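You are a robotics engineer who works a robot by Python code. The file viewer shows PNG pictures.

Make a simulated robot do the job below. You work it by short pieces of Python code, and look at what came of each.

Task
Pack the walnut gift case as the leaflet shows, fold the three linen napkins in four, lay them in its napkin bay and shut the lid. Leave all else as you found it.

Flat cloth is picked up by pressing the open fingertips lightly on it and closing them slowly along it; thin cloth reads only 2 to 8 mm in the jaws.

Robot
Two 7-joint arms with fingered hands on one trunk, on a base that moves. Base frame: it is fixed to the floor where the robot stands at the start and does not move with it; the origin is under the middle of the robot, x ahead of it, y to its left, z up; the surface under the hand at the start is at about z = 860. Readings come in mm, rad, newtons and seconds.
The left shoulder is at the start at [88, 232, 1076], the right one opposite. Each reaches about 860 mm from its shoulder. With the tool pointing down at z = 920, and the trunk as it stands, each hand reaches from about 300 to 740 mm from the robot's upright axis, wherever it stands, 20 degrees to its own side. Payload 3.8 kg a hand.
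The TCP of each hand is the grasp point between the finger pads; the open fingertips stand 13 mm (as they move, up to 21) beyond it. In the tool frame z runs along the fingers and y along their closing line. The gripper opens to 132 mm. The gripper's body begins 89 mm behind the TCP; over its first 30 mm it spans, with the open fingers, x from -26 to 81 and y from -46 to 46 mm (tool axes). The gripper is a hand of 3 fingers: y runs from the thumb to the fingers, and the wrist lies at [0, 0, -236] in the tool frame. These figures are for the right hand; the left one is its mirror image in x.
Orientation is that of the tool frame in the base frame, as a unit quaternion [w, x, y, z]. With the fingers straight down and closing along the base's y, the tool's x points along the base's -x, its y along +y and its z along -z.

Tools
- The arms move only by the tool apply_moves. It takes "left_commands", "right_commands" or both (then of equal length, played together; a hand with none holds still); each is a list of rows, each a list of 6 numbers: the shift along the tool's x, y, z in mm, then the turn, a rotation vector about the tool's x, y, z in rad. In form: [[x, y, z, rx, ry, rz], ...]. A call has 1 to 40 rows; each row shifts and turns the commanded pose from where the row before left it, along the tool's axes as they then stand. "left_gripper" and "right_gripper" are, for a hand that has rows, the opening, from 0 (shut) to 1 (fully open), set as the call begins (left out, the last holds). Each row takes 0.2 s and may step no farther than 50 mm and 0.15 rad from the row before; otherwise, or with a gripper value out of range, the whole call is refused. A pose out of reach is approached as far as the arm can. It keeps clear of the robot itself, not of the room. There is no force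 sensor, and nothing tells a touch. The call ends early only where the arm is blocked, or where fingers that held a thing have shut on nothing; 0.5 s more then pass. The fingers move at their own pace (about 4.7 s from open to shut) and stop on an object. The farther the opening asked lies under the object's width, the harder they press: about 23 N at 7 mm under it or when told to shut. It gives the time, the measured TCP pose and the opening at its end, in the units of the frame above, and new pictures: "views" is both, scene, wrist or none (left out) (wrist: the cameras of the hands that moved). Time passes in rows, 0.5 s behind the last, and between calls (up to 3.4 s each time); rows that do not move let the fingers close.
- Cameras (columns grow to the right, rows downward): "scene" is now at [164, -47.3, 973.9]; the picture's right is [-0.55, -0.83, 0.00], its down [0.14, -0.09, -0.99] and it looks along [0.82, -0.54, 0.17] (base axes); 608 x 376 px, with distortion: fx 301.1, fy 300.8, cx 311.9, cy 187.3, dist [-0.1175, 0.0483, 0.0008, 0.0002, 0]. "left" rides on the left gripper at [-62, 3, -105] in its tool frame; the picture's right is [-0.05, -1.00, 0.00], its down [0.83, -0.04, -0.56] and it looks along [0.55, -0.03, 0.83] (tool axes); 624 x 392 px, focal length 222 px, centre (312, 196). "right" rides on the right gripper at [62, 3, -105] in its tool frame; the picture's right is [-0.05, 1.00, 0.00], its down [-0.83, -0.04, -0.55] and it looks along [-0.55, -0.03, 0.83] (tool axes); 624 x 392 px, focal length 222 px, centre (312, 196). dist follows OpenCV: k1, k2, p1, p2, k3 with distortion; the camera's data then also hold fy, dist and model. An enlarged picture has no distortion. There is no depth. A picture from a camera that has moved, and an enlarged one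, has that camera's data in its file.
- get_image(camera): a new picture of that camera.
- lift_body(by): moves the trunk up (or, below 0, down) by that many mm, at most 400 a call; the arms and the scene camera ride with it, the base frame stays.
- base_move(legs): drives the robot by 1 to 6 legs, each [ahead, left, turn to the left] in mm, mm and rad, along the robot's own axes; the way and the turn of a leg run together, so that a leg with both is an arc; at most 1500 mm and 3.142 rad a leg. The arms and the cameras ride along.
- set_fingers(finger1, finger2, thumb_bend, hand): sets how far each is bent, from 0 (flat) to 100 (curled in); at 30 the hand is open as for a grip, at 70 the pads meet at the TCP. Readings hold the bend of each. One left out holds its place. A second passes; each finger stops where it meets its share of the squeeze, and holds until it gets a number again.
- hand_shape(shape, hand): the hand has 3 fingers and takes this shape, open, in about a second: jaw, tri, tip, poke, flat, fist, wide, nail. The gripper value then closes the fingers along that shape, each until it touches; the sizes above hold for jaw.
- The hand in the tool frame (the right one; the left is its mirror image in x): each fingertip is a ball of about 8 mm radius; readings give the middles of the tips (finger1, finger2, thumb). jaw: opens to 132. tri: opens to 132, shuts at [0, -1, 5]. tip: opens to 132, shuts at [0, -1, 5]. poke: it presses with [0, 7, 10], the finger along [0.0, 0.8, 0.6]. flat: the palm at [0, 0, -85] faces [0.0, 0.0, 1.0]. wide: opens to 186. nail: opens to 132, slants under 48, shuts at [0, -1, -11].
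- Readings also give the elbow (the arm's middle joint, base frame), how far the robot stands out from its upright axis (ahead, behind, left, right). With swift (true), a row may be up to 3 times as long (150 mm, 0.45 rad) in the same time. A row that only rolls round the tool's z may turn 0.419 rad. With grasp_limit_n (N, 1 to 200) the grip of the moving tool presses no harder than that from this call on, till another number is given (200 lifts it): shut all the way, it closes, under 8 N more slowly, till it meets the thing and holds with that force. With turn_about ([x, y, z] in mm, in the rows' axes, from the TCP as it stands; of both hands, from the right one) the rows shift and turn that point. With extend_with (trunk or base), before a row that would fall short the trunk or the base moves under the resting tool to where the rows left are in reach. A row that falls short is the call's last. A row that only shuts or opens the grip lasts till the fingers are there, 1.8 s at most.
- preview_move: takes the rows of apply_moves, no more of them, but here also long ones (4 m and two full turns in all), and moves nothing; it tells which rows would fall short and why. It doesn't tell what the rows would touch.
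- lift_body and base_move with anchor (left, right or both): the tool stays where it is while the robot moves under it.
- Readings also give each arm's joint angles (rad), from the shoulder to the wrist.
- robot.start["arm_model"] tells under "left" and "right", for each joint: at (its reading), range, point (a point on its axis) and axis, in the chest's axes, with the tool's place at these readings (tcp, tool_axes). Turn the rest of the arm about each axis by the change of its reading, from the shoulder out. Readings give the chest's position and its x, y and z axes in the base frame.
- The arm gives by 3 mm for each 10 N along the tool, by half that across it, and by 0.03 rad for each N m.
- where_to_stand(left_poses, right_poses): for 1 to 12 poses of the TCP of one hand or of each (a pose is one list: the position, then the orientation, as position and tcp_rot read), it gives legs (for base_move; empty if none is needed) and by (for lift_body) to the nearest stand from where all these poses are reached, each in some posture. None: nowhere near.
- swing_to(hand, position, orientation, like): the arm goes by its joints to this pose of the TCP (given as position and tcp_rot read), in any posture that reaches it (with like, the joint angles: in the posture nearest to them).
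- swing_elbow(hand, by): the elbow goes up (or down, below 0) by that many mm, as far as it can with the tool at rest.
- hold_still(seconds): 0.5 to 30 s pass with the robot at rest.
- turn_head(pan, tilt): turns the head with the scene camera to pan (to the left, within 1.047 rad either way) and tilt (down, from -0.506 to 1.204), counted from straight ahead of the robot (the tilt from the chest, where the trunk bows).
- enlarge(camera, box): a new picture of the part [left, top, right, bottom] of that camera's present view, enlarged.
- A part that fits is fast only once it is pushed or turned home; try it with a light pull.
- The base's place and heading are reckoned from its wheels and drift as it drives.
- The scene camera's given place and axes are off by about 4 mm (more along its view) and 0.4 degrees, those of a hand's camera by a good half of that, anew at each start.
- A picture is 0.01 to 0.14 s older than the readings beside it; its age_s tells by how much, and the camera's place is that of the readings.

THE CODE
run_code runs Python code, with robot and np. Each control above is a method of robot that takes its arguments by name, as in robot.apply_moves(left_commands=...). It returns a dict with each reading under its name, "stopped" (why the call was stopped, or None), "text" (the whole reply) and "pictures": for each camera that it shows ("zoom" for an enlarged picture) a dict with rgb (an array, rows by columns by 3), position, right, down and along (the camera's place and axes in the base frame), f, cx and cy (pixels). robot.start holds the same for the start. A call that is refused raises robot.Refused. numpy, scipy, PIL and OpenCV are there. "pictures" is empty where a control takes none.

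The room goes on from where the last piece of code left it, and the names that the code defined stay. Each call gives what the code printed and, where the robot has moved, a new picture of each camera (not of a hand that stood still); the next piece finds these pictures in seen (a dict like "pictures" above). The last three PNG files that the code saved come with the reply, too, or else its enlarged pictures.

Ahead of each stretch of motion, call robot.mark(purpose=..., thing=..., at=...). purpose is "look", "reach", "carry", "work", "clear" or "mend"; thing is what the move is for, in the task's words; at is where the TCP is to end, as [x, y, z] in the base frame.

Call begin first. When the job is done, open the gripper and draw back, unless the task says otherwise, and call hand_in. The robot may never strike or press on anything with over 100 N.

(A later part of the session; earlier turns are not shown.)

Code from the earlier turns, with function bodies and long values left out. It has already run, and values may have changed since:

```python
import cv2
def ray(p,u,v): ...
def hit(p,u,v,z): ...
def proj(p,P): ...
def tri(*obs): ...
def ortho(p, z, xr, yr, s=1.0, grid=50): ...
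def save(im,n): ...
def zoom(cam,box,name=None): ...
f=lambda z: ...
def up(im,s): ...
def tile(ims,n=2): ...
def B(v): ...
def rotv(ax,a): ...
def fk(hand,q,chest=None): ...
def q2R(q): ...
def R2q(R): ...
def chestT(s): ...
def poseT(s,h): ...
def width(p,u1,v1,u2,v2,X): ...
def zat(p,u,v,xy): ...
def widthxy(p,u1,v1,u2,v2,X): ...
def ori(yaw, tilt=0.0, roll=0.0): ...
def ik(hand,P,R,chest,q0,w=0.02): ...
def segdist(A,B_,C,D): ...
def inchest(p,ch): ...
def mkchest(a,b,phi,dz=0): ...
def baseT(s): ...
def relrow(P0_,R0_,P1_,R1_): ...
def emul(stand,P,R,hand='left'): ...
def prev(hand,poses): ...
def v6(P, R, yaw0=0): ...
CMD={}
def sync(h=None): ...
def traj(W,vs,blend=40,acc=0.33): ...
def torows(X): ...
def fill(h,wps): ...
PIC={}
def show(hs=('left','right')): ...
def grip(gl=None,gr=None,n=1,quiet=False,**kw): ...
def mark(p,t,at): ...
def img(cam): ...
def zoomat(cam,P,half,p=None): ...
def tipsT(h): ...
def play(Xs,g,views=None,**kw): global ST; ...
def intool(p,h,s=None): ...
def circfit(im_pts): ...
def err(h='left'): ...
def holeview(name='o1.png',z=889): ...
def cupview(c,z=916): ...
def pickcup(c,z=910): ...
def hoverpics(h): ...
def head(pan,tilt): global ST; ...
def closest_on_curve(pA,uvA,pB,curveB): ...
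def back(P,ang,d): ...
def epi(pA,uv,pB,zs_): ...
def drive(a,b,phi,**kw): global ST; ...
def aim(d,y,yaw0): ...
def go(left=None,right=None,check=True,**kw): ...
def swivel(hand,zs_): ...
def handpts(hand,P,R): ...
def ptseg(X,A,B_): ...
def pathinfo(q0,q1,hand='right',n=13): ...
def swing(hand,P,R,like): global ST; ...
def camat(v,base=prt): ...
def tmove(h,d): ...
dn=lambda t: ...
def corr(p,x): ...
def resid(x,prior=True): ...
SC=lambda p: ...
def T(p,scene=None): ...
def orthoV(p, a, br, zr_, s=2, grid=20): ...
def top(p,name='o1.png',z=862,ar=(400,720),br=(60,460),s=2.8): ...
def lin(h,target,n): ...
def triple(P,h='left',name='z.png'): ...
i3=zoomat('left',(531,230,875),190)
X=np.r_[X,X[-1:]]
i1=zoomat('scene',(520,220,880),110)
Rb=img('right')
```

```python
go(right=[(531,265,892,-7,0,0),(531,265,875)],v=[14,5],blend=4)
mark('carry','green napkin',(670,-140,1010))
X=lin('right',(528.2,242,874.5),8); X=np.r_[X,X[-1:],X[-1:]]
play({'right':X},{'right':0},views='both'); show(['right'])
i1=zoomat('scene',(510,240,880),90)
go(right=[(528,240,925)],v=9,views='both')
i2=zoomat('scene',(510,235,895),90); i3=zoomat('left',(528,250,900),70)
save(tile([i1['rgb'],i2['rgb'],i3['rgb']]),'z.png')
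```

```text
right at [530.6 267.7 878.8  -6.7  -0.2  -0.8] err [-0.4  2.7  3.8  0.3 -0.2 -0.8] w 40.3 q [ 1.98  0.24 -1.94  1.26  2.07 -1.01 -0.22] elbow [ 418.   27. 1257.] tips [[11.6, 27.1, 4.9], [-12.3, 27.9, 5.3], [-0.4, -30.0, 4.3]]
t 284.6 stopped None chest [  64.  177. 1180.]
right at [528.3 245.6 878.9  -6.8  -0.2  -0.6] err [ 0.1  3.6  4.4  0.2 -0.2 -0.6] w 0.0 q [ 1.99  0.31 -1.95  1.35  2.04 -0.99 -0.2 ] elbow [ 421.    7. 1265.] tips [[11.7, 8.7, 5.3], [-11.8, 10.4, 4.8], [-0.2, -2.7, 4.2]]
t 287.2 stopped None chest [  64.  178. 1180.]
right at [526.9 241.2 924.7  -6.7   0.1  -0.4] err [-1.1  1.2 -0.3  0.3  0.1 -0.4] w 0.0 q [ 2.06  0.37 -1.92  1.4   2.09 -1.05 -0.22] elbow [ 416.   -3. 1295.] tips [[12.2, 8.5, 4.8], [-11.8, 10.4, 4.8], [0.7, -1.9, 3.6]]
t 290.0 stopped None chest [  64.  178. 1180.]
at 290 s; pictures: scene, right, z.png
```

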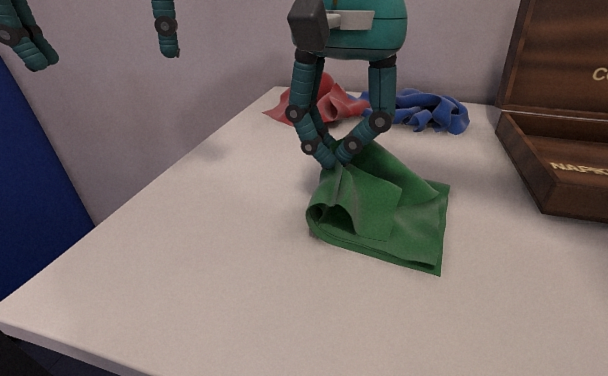

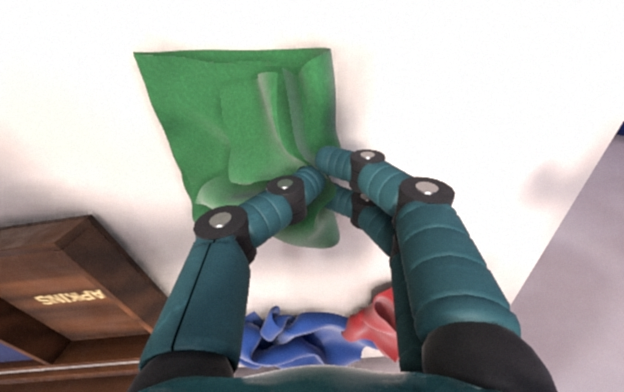

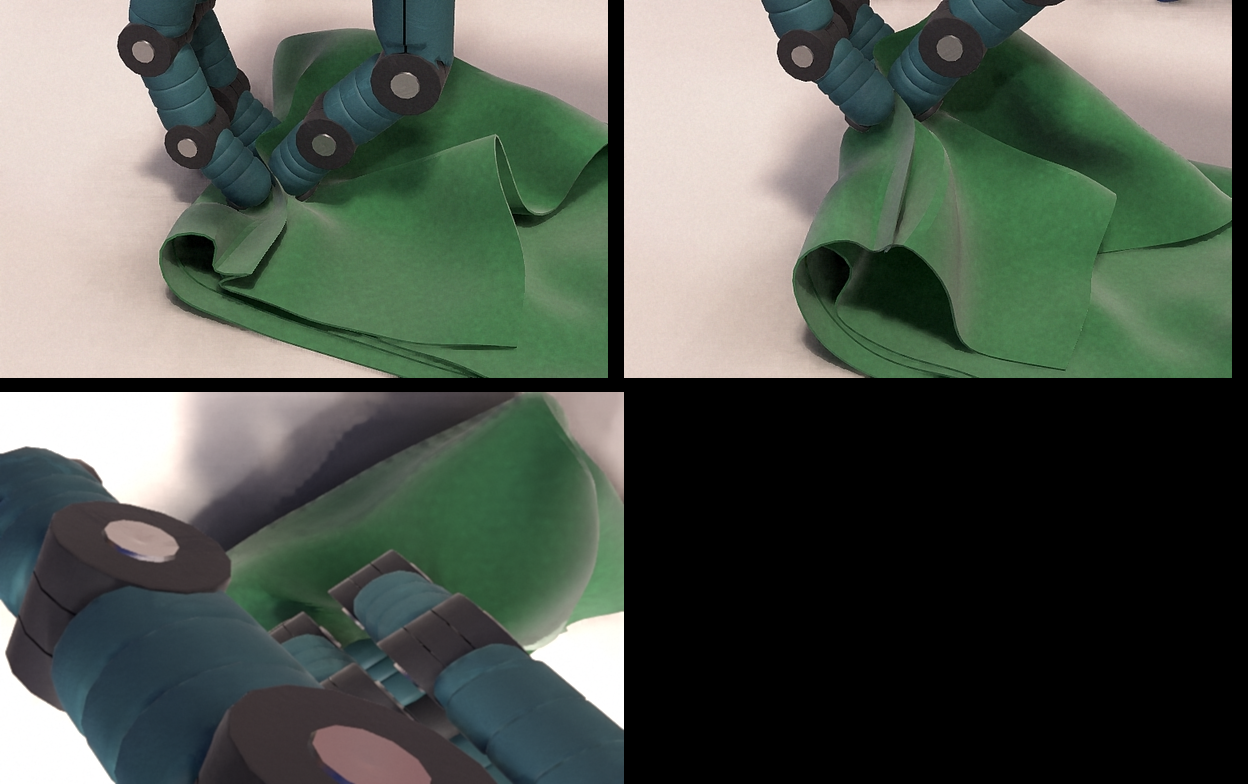

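```python
mark('mend','green napkin',(523,200,877))
go(right=[(530,252,895),(530,254,883)],v=[9,6],blend=5,views='both')
i1=zoomat('scene',(510,220,880),100)
X=np.r_[lin('right',(529.5,250,877.5),2)]
a_=X[-1]; X=np.r_[X,a_+(np.array([522,188,875.5,-7,0,0.3])-a_)*np.linspace(0,1,22)[1:,None]]; X=np.r_[X,X[-1:]]
play({'right':X},{'right':126},views='both'); show(['right'])
i2=zoomat('scene',(510,210,880),110)
save(tile([i1['rgb'],i2['rgb']]),'z.png')
```

```text
right at [529.7 255.4 883.4  -6.7   0.1  -0.3] err [-0.3  1.4  0.4  0.3  0.1 -0.3] w 0.0 q [ 1.99  0.28 -1.95  1.3   2.07 -1.01 -0.22] elbow [ 418.   17. 1264.] tips [[12.2, 8.5, 4.8], [-11.8, 10.4, 4.8], [0.7, -1.9, 3.6]]
t 291.8 stopped None chest [  63.  178. 1180.]
right at [521.6 189.6 875.4  -6.8  -0.1   0.2] err [-0.4  1.6 -0.1  0.2 -0.1 -0.1] w 124.3 q [ 2.01  0.45 -2.01  1.53  2.   -0.92 -0.18] elbow [ 423.  -35. 1282.] tips [[12.2, 71.3, 5.1], [-11.5, 70.6, 5.0], [-0.4, -72.1, 4.8]]
t 296.7 stopped None chest [  64.  177. 1180.]
at 297 s; pictures: scene, right, z.png
```

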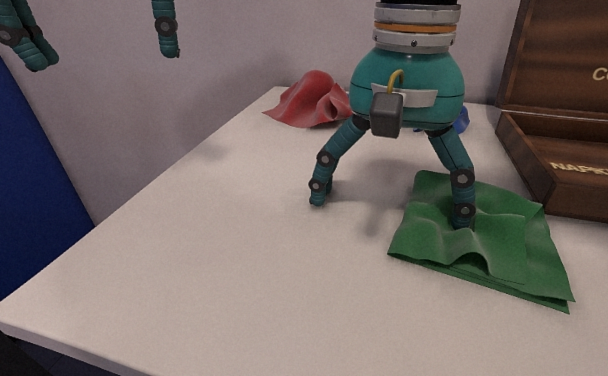

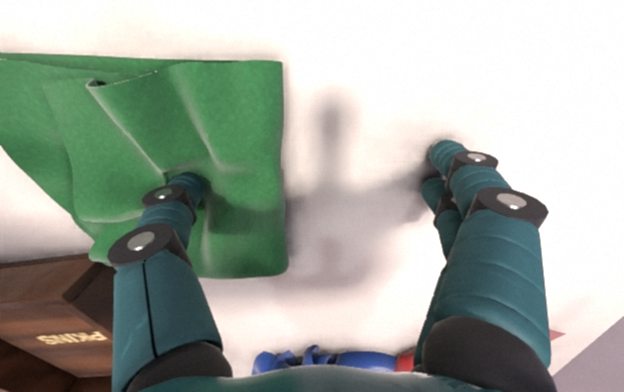

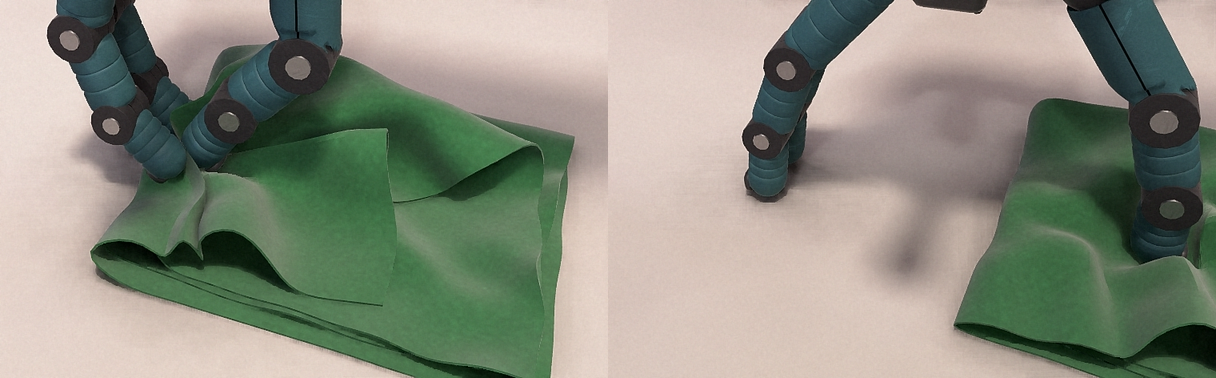

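```python
import inspect
show()
print(CMD)
for c in ['scene','left','right']:
    img(c)
```

```text
left at [ 500.   465.  1020.4   29.9   -0.2   -0.1] err [-0.  -0.   0.4 -0.1 -0.2 -0.1] w 95.1 q [ 1.82  1.4  -1.57  1.92 -1.3   1.42 -0.2 ] elbow [ 282.  666. 1294.] tips [[-11.8, 56.1, 5.0], [12.2, 56.4, 5.1], [-0.3, -56.9, 3.6]]
right at [521.6 189.6 875.4  -6.8  -0.1   0.2] err [-0.4  1.6 -0.1  0.2 -0.1 -0.1] w 124.3 q [ 2.01  0.45 -2.01  1.53  2.   -0.92 -0.18] elbow [ 423.  -35. 1282.] tips [[12.2, 71.3, 5.1], [-11.5, 70.6, 5.0], [-0.4, -72.1, 4.8]]
t 296.7 stopped None chest [  64.  177. 1180.]
{'left': array([ 500.,  465., 1020.,   30.,    0.,    0.]), 'right': array([522. , 188. , 875.5,  -7. ,   0. ,   0.3])}
at 297 s; pictures: none, as the robot has not moved
```

```python
save(up(PIC['scene']['rgb'],2),'s.png'); save(up(PIC['left']['rgb'],2),'l.png'); save(up(PIC['right']['rgb'],2),'r.png')
```

```text
at 297 s; pictures: s.png, l.png, r.png
```

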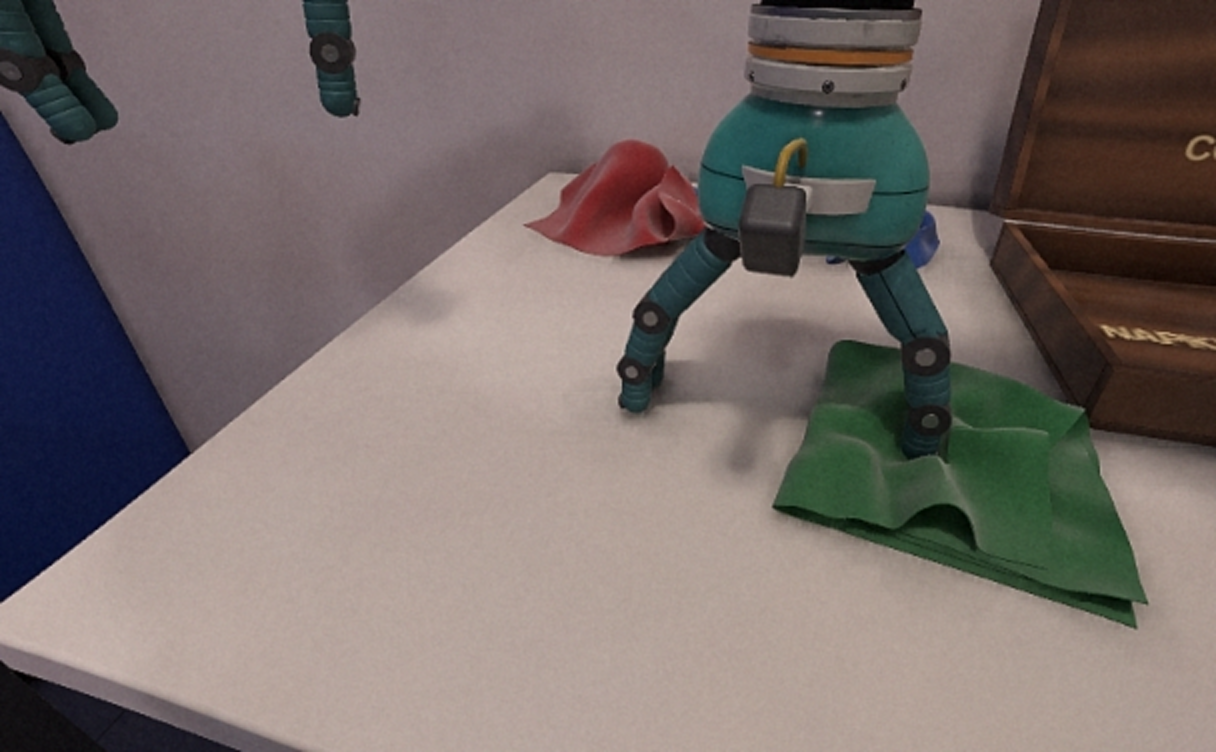

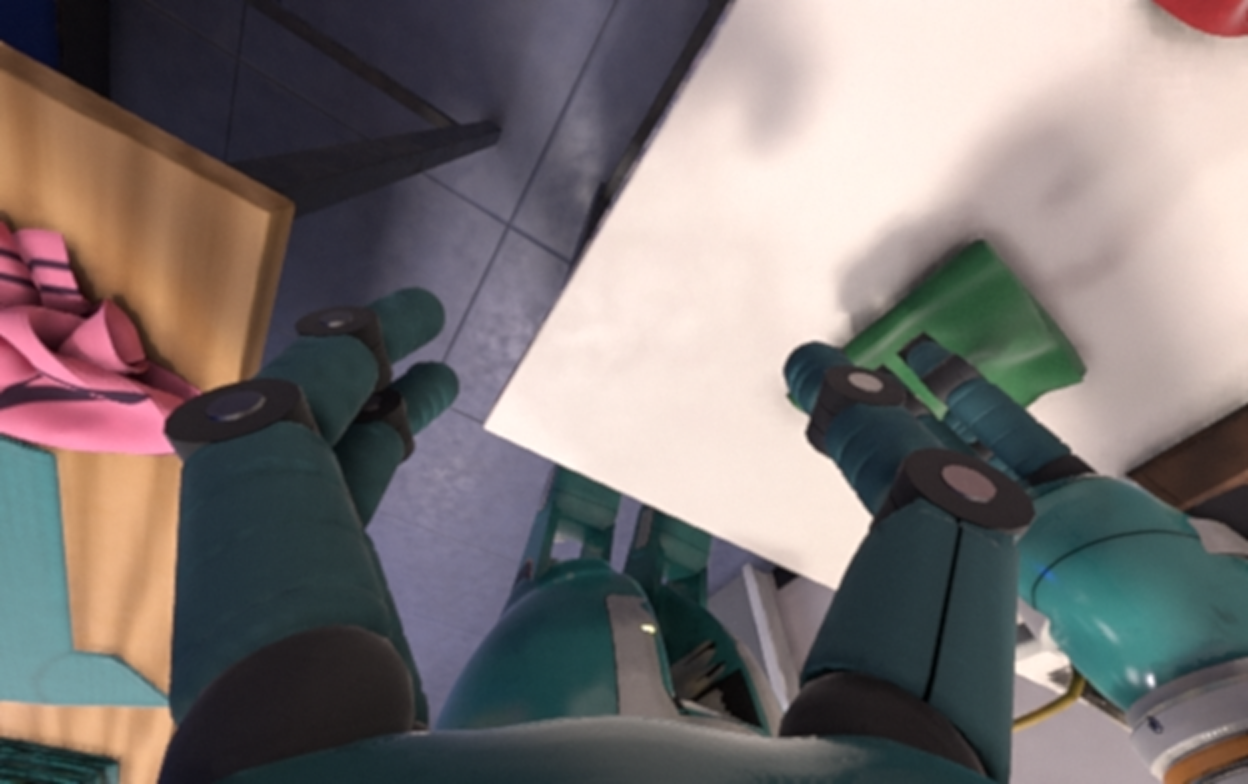

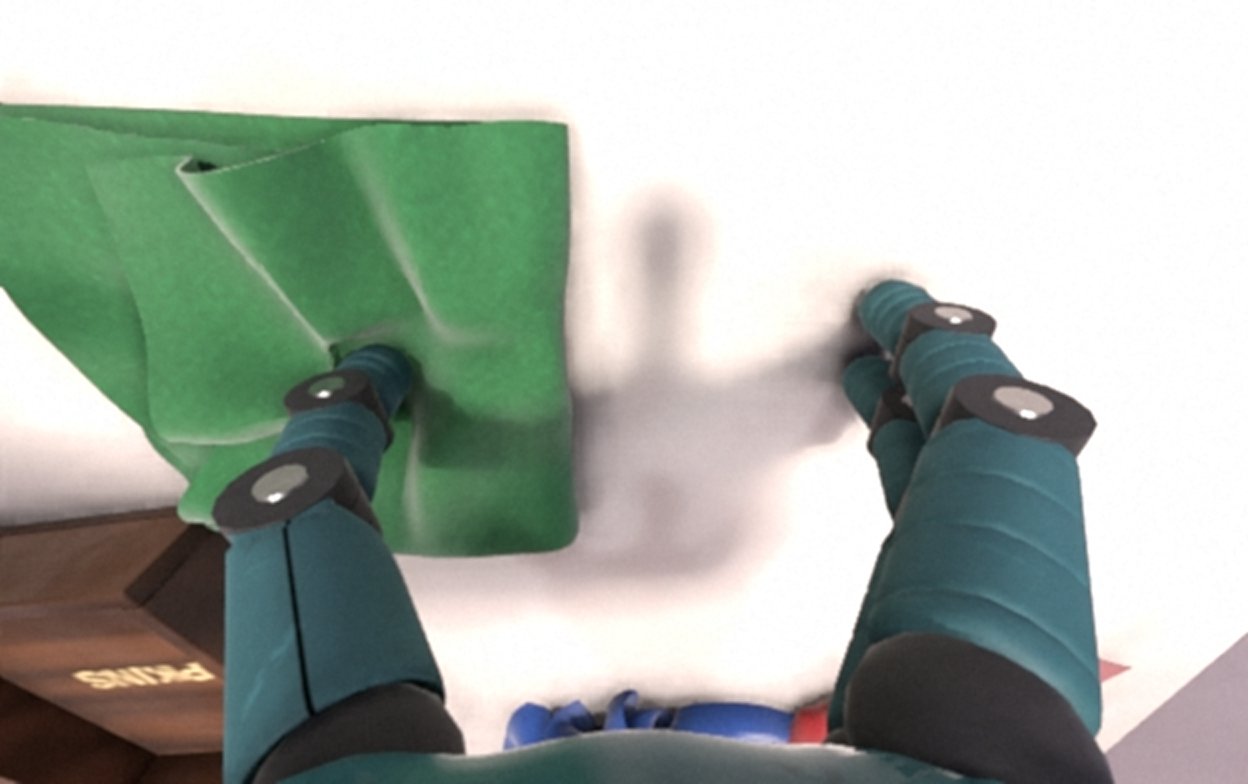

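```python
ps=zoomat('scene',(510,110,865),130)
save(up(ps['rgb'],2) if ps['rgb'].shape[1]<700 else ps['rgb'],'z.png')
o1=ortho(ps,865,(400,640),(-20,220),3,20)
o2=ortho(PIC['right'],865,(400,640),(-20,220),3,20)
save(tile([o1,o2]),'o.png')
```

```text
at 297 s; pictures: z.png, o.png
```

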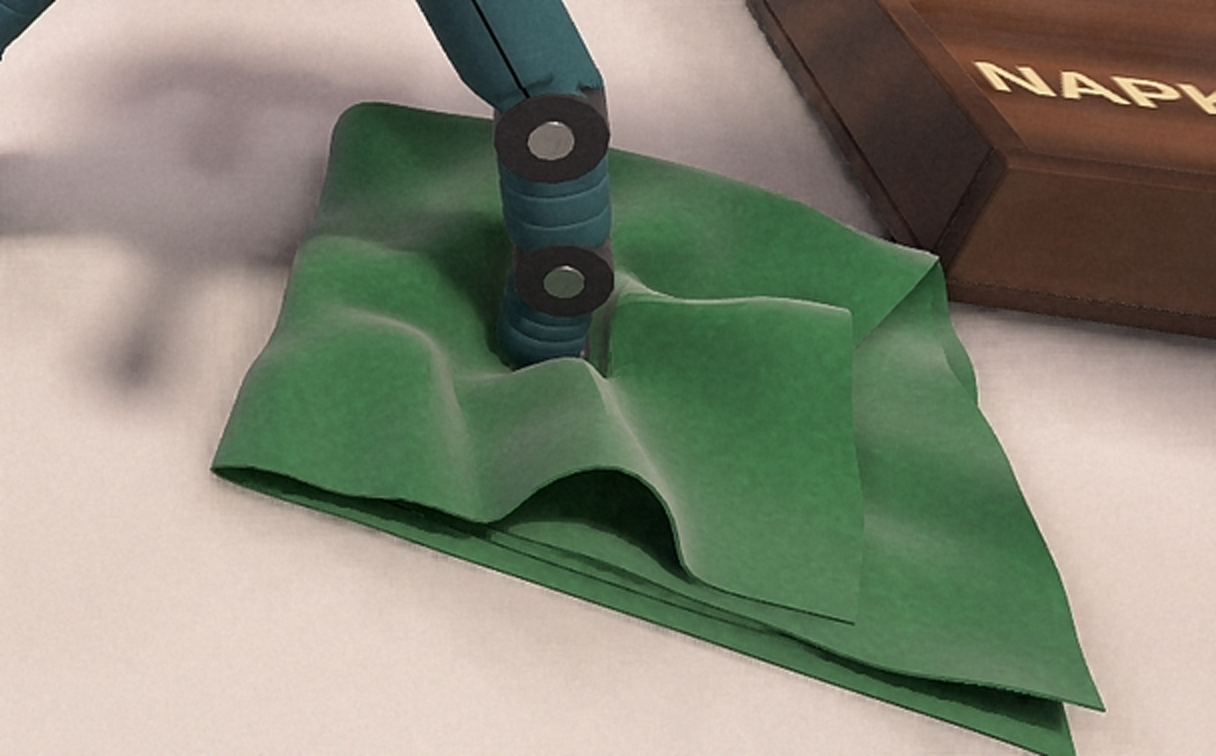

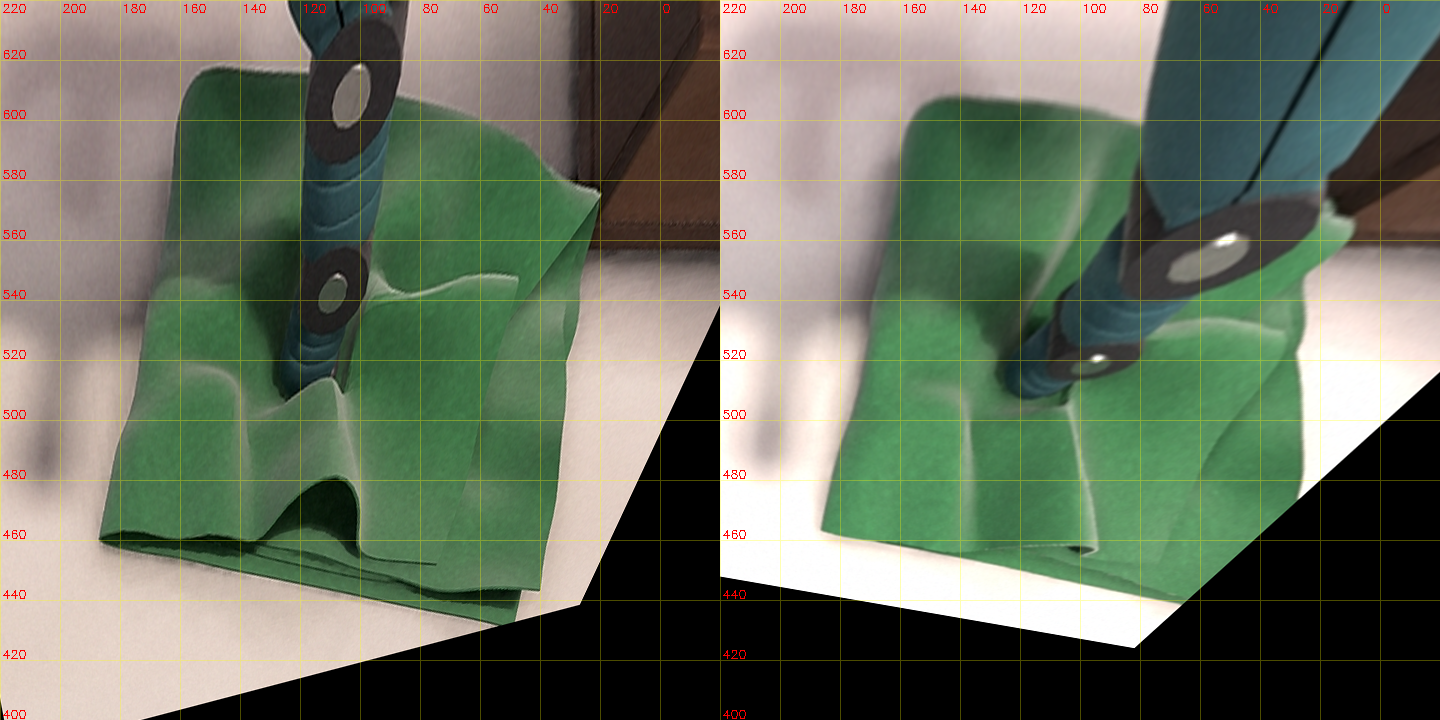

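```python
Pc=(590,150,868)
zs=zoomat('scene',Pc,55); zl=zoomat('left',Pc,55); zr=zoomat('right',Pc,70)
ims=[]
for z in (864,872):
    ims+= [ortho(p,z,(540,640),(100,200),4,20) for p in (zs,zl,zr)]
save(tile(ims,3),'o.png')
save(tile([cv2.resize(p['rgb'],(608,380)) for p in (zs,zl,zr)],2),'z.png')
```

```text
at 297 s; pictures: o.png, z.png
```

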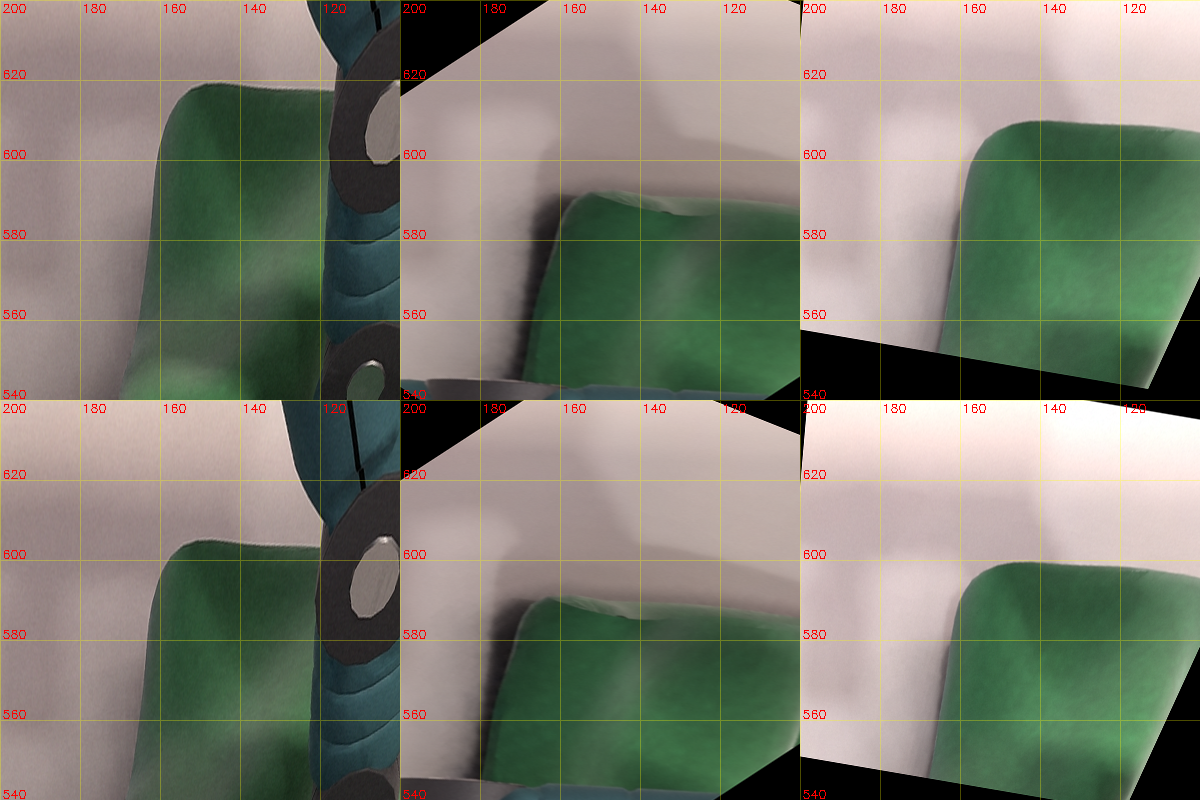

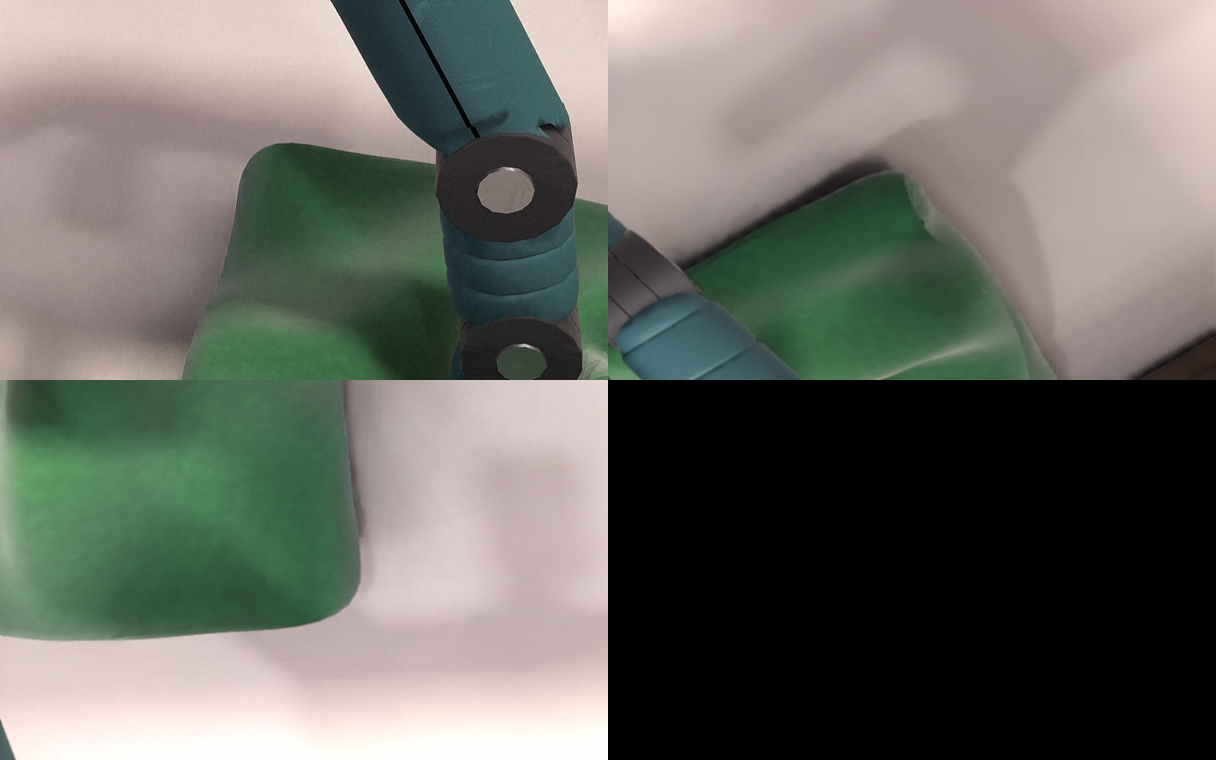

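```python
az=np.radians(35); ub=np.array([np.cos(az),np.sin(az)]); vb=np.array([-np.sin(az),np.cos(az)])
tipc=np.array([592,163.])
G=tipc-22*ub+6*vb
print(G)
mark('reach','green napkin',(G[0],G[1],877))
go(right=[(524,187,905,-5,0,0)],v=18,quiet=True)
go(right=[(545,172,925,12,0,0),(G[0],G[1],915,35,0,-1)],v=10,gr=68,views='both')
PIC['left']=img('left')
Pc=(540,120,868)
zs=zoomat('scene',Pc,110); zl=zoomat('left',Pc,70)
ims=[ortho(p,868,(420,620),(10,210),2.5,20) for p in (zs,zl,PIC['right'])]
save(tile(ims,3),'o.png'); save(up(PIC['right']['rgb'],2),'r.png'); save(zs['rgb'],'z.png')
```

```text
[570.54 155.3 ]
right at [570.3 156.3 913.9  35.1  -0.   -1.2] err [-0.2  1.  -1.1  0.1 -0.  -0.2] w 67.0 q [ 1.92  0.57 -1.86  1.41  1.98 -1.11 -1.09] elbow [ 425.  -78. 1271.] tips [[11.7, 40.1, 4.8], [-12.0, 41.6, 5.3], [-0.3, -42.6, 3.7]]
t 302.3 stopped None chest [  64.  177. 1180.]
at 302 s; pictures: scene, right, o.png, r.png, z.png
```

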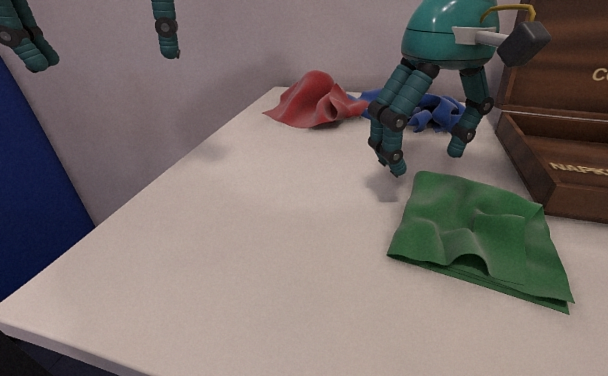

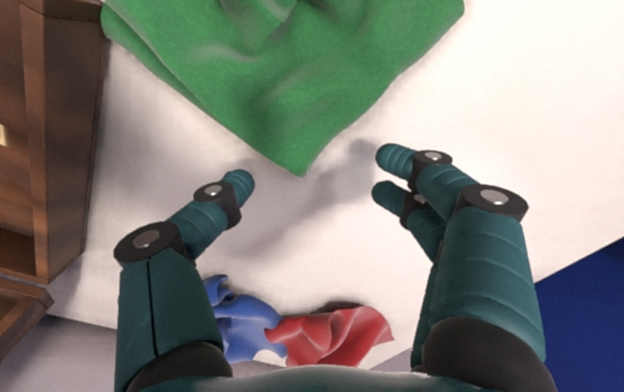

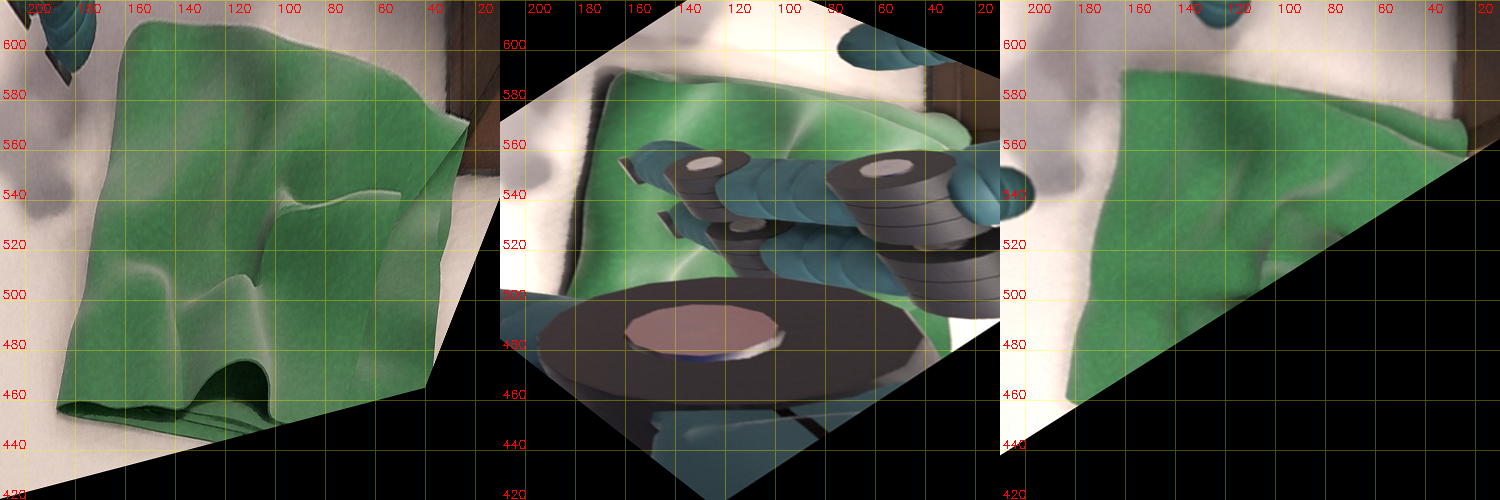

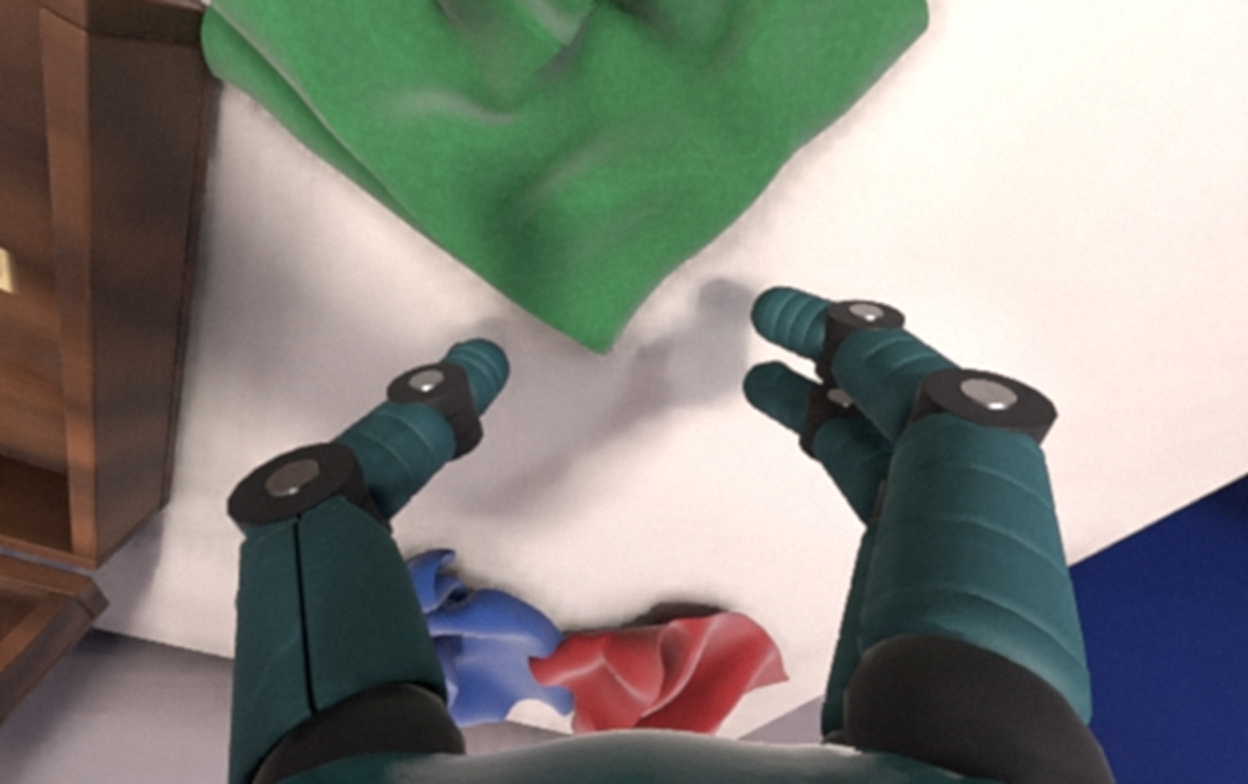

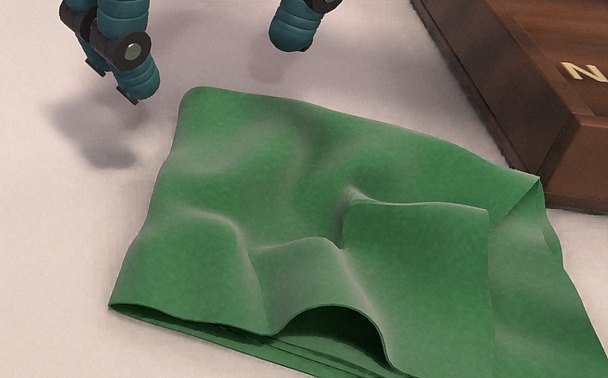

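```python
G=np.array([590,161.])-23*ub+6*vb
go(right=[(G[0],G[1],877,35,0,-1)],v=14,quiet=True)
G2=G-3*ub
play({'right':lin('right',(G2[0],G2[1],877.3,35,0,-1),13)},{'right':0},views='both'); show(['right'])
zs=zoomat('scene',(560,140,875),80); zr=zoomat('right',(560,145,875),130); zl=zoomat('left',(560,140,875),50)
save(tile([cv2.resize(p['rgb'],(608,380)) for p in (zs,zr,zl)],2),'z.png')
```

```text
right at [564.7 152.6 877.2  35.2  -0.1  -1.1] err [-0.6  1.5 -0.1  0.2 -0.1 -0.1] w 0.0 q [ 1.88  0.55 -1.91  1.42  1.94 -1.03 -1.07] elbow [ 429.  -76. 1255.] tips [[11.9, 6.8, 6.1], [-12.1, 7.0, 7.3], [0.0, -10.2, 5.1]]
t 309.4 stopped None chest [  64.  177. 1180.]
at 309 s; pictures: scene, right, z.png
```

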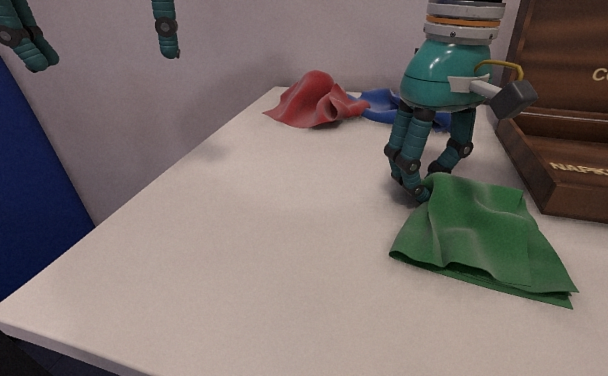

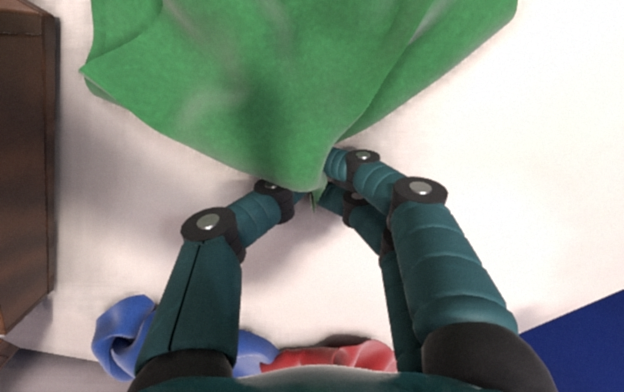

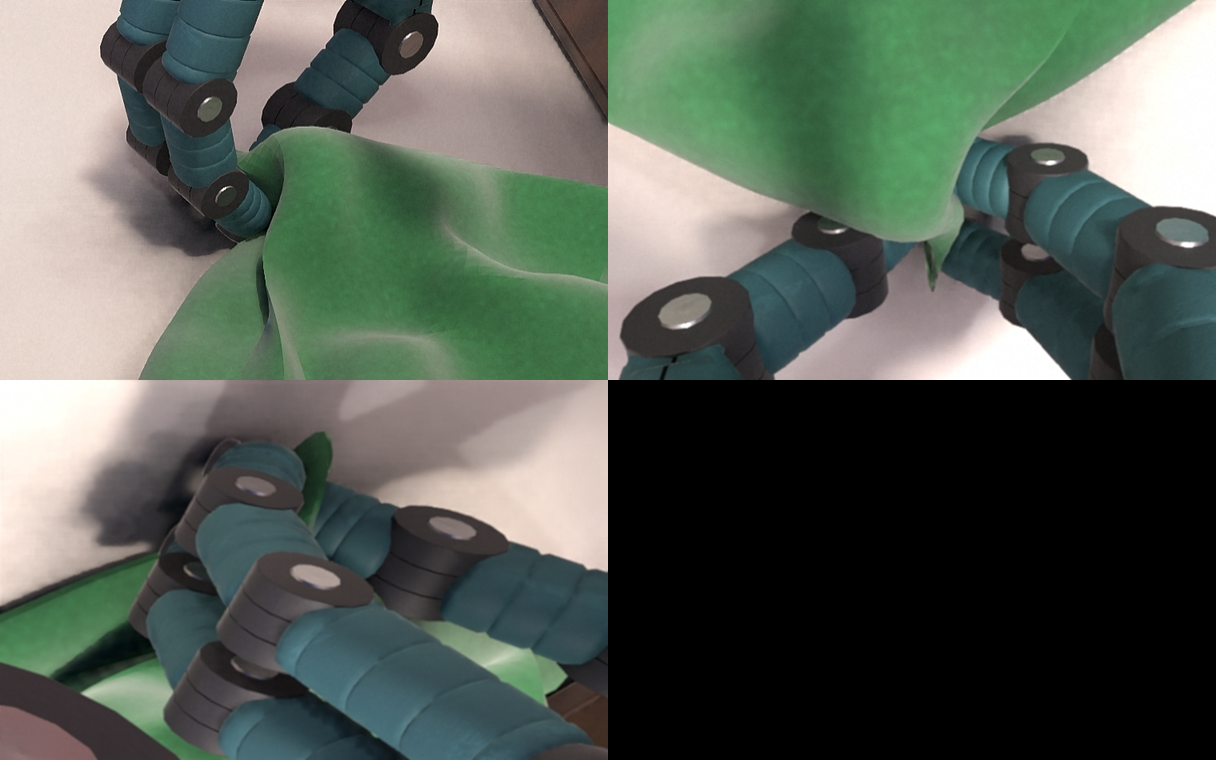

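```python
mark('carry','green napkin',(619,-29,885))
go(right=[(556,145,920,35,0,0),(530,122,1020,35,0,0),(530,105,1095,45,0,0),(560,70,1105,75,0,0)],v=[18,26,26,26],blend=40,views='both')
zs=zoomat('scene',(550,70,1000),150)
PIC['left']=img('left'); zl=zoomat('left',(550,70,1010),110)
save(up(zs['rgb'],2) if zs['rgb'].shape[1]<700 else zs['rgb'],'z.png'); save(zl['rgb'],'zl.png')
```

```text
right at [ 559.4   69.8 1103.9   75.1   -0.3   -0.4] err [-0.6 -0.2 -1.1  0.1 -0.3 -0.4] w 0.0 q [ 2.11  0.92 -1.66  1.53  2.07 -1.48 -1.89] elbow [ 375. -166. 1352.] tips [[11.9, 6.8, 6.1], [-12.1, 7.0, 7.3], [0.0, -10.2, 5.1]]
t 313.0 stopped None chest [  63.  178. 1180.]
at 313 s; pictures: scene, right, z.png, zl.png
```

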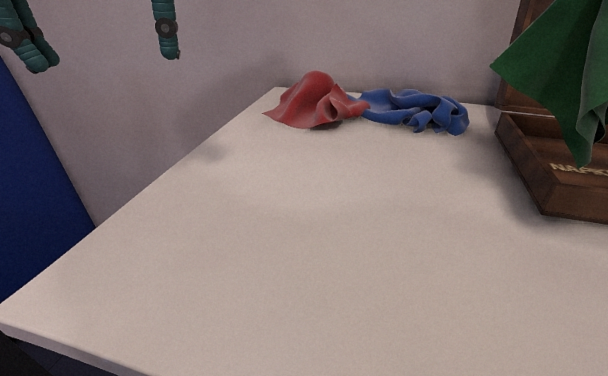

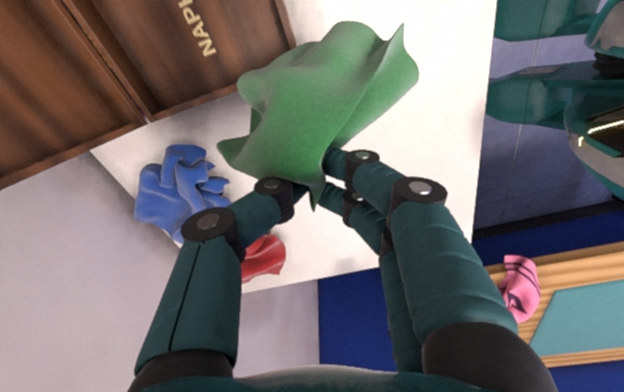

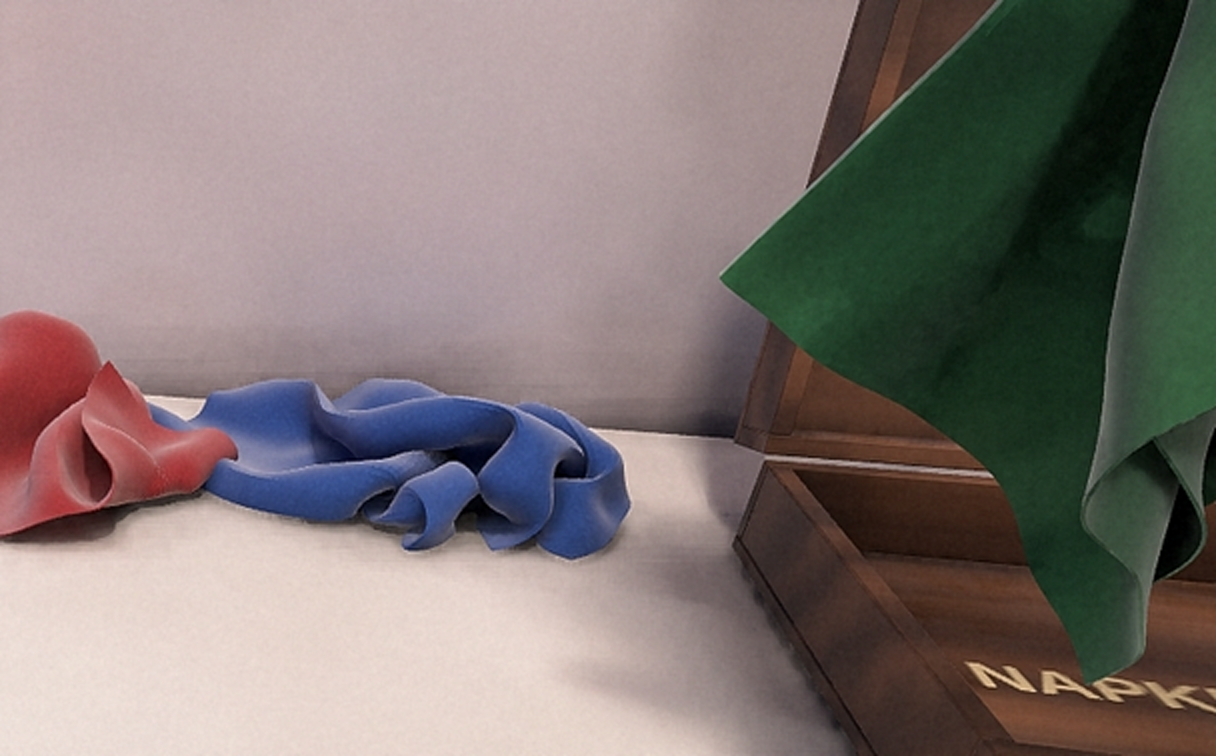

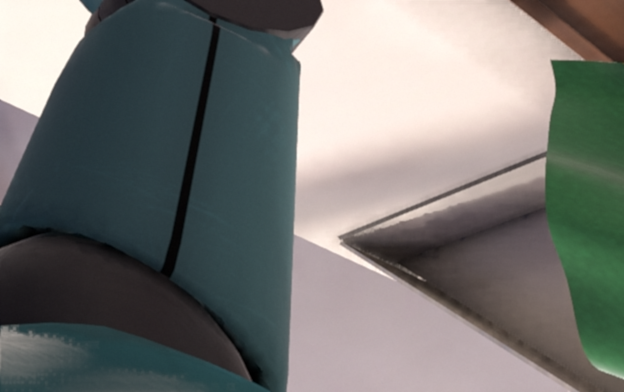

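```python
print(PIC['scene']['position'],PIC['scene']['along'])
mark('look','green napkin',CMD['right'])
head(-0.45,0.38)
zs=zoomat('scene',(555,70,1010),170)
save(up(zs['rgb'],2) if zs['rgb'].shape[1]<700 else zs['rgb'],'z.png')
zr=zoomat('right',(555,65,1040),170); save(up(zr['rgb'],2) if zr['rgb'].shape[1]<700 else zr['rgb'],'zr.png')
save(up(img('left')['rgb'],2),'l.png')
```

```text
[ 267.53  202.44 1063.63] [ 0.79  0.22 -0.57]
head [-0.449, 0.38] [ 265.87  143.2  1082.74] [ 0.84 -0.39 -0.37]
at 315 s; pictures: scene, z.png, zr.png, l.png
```

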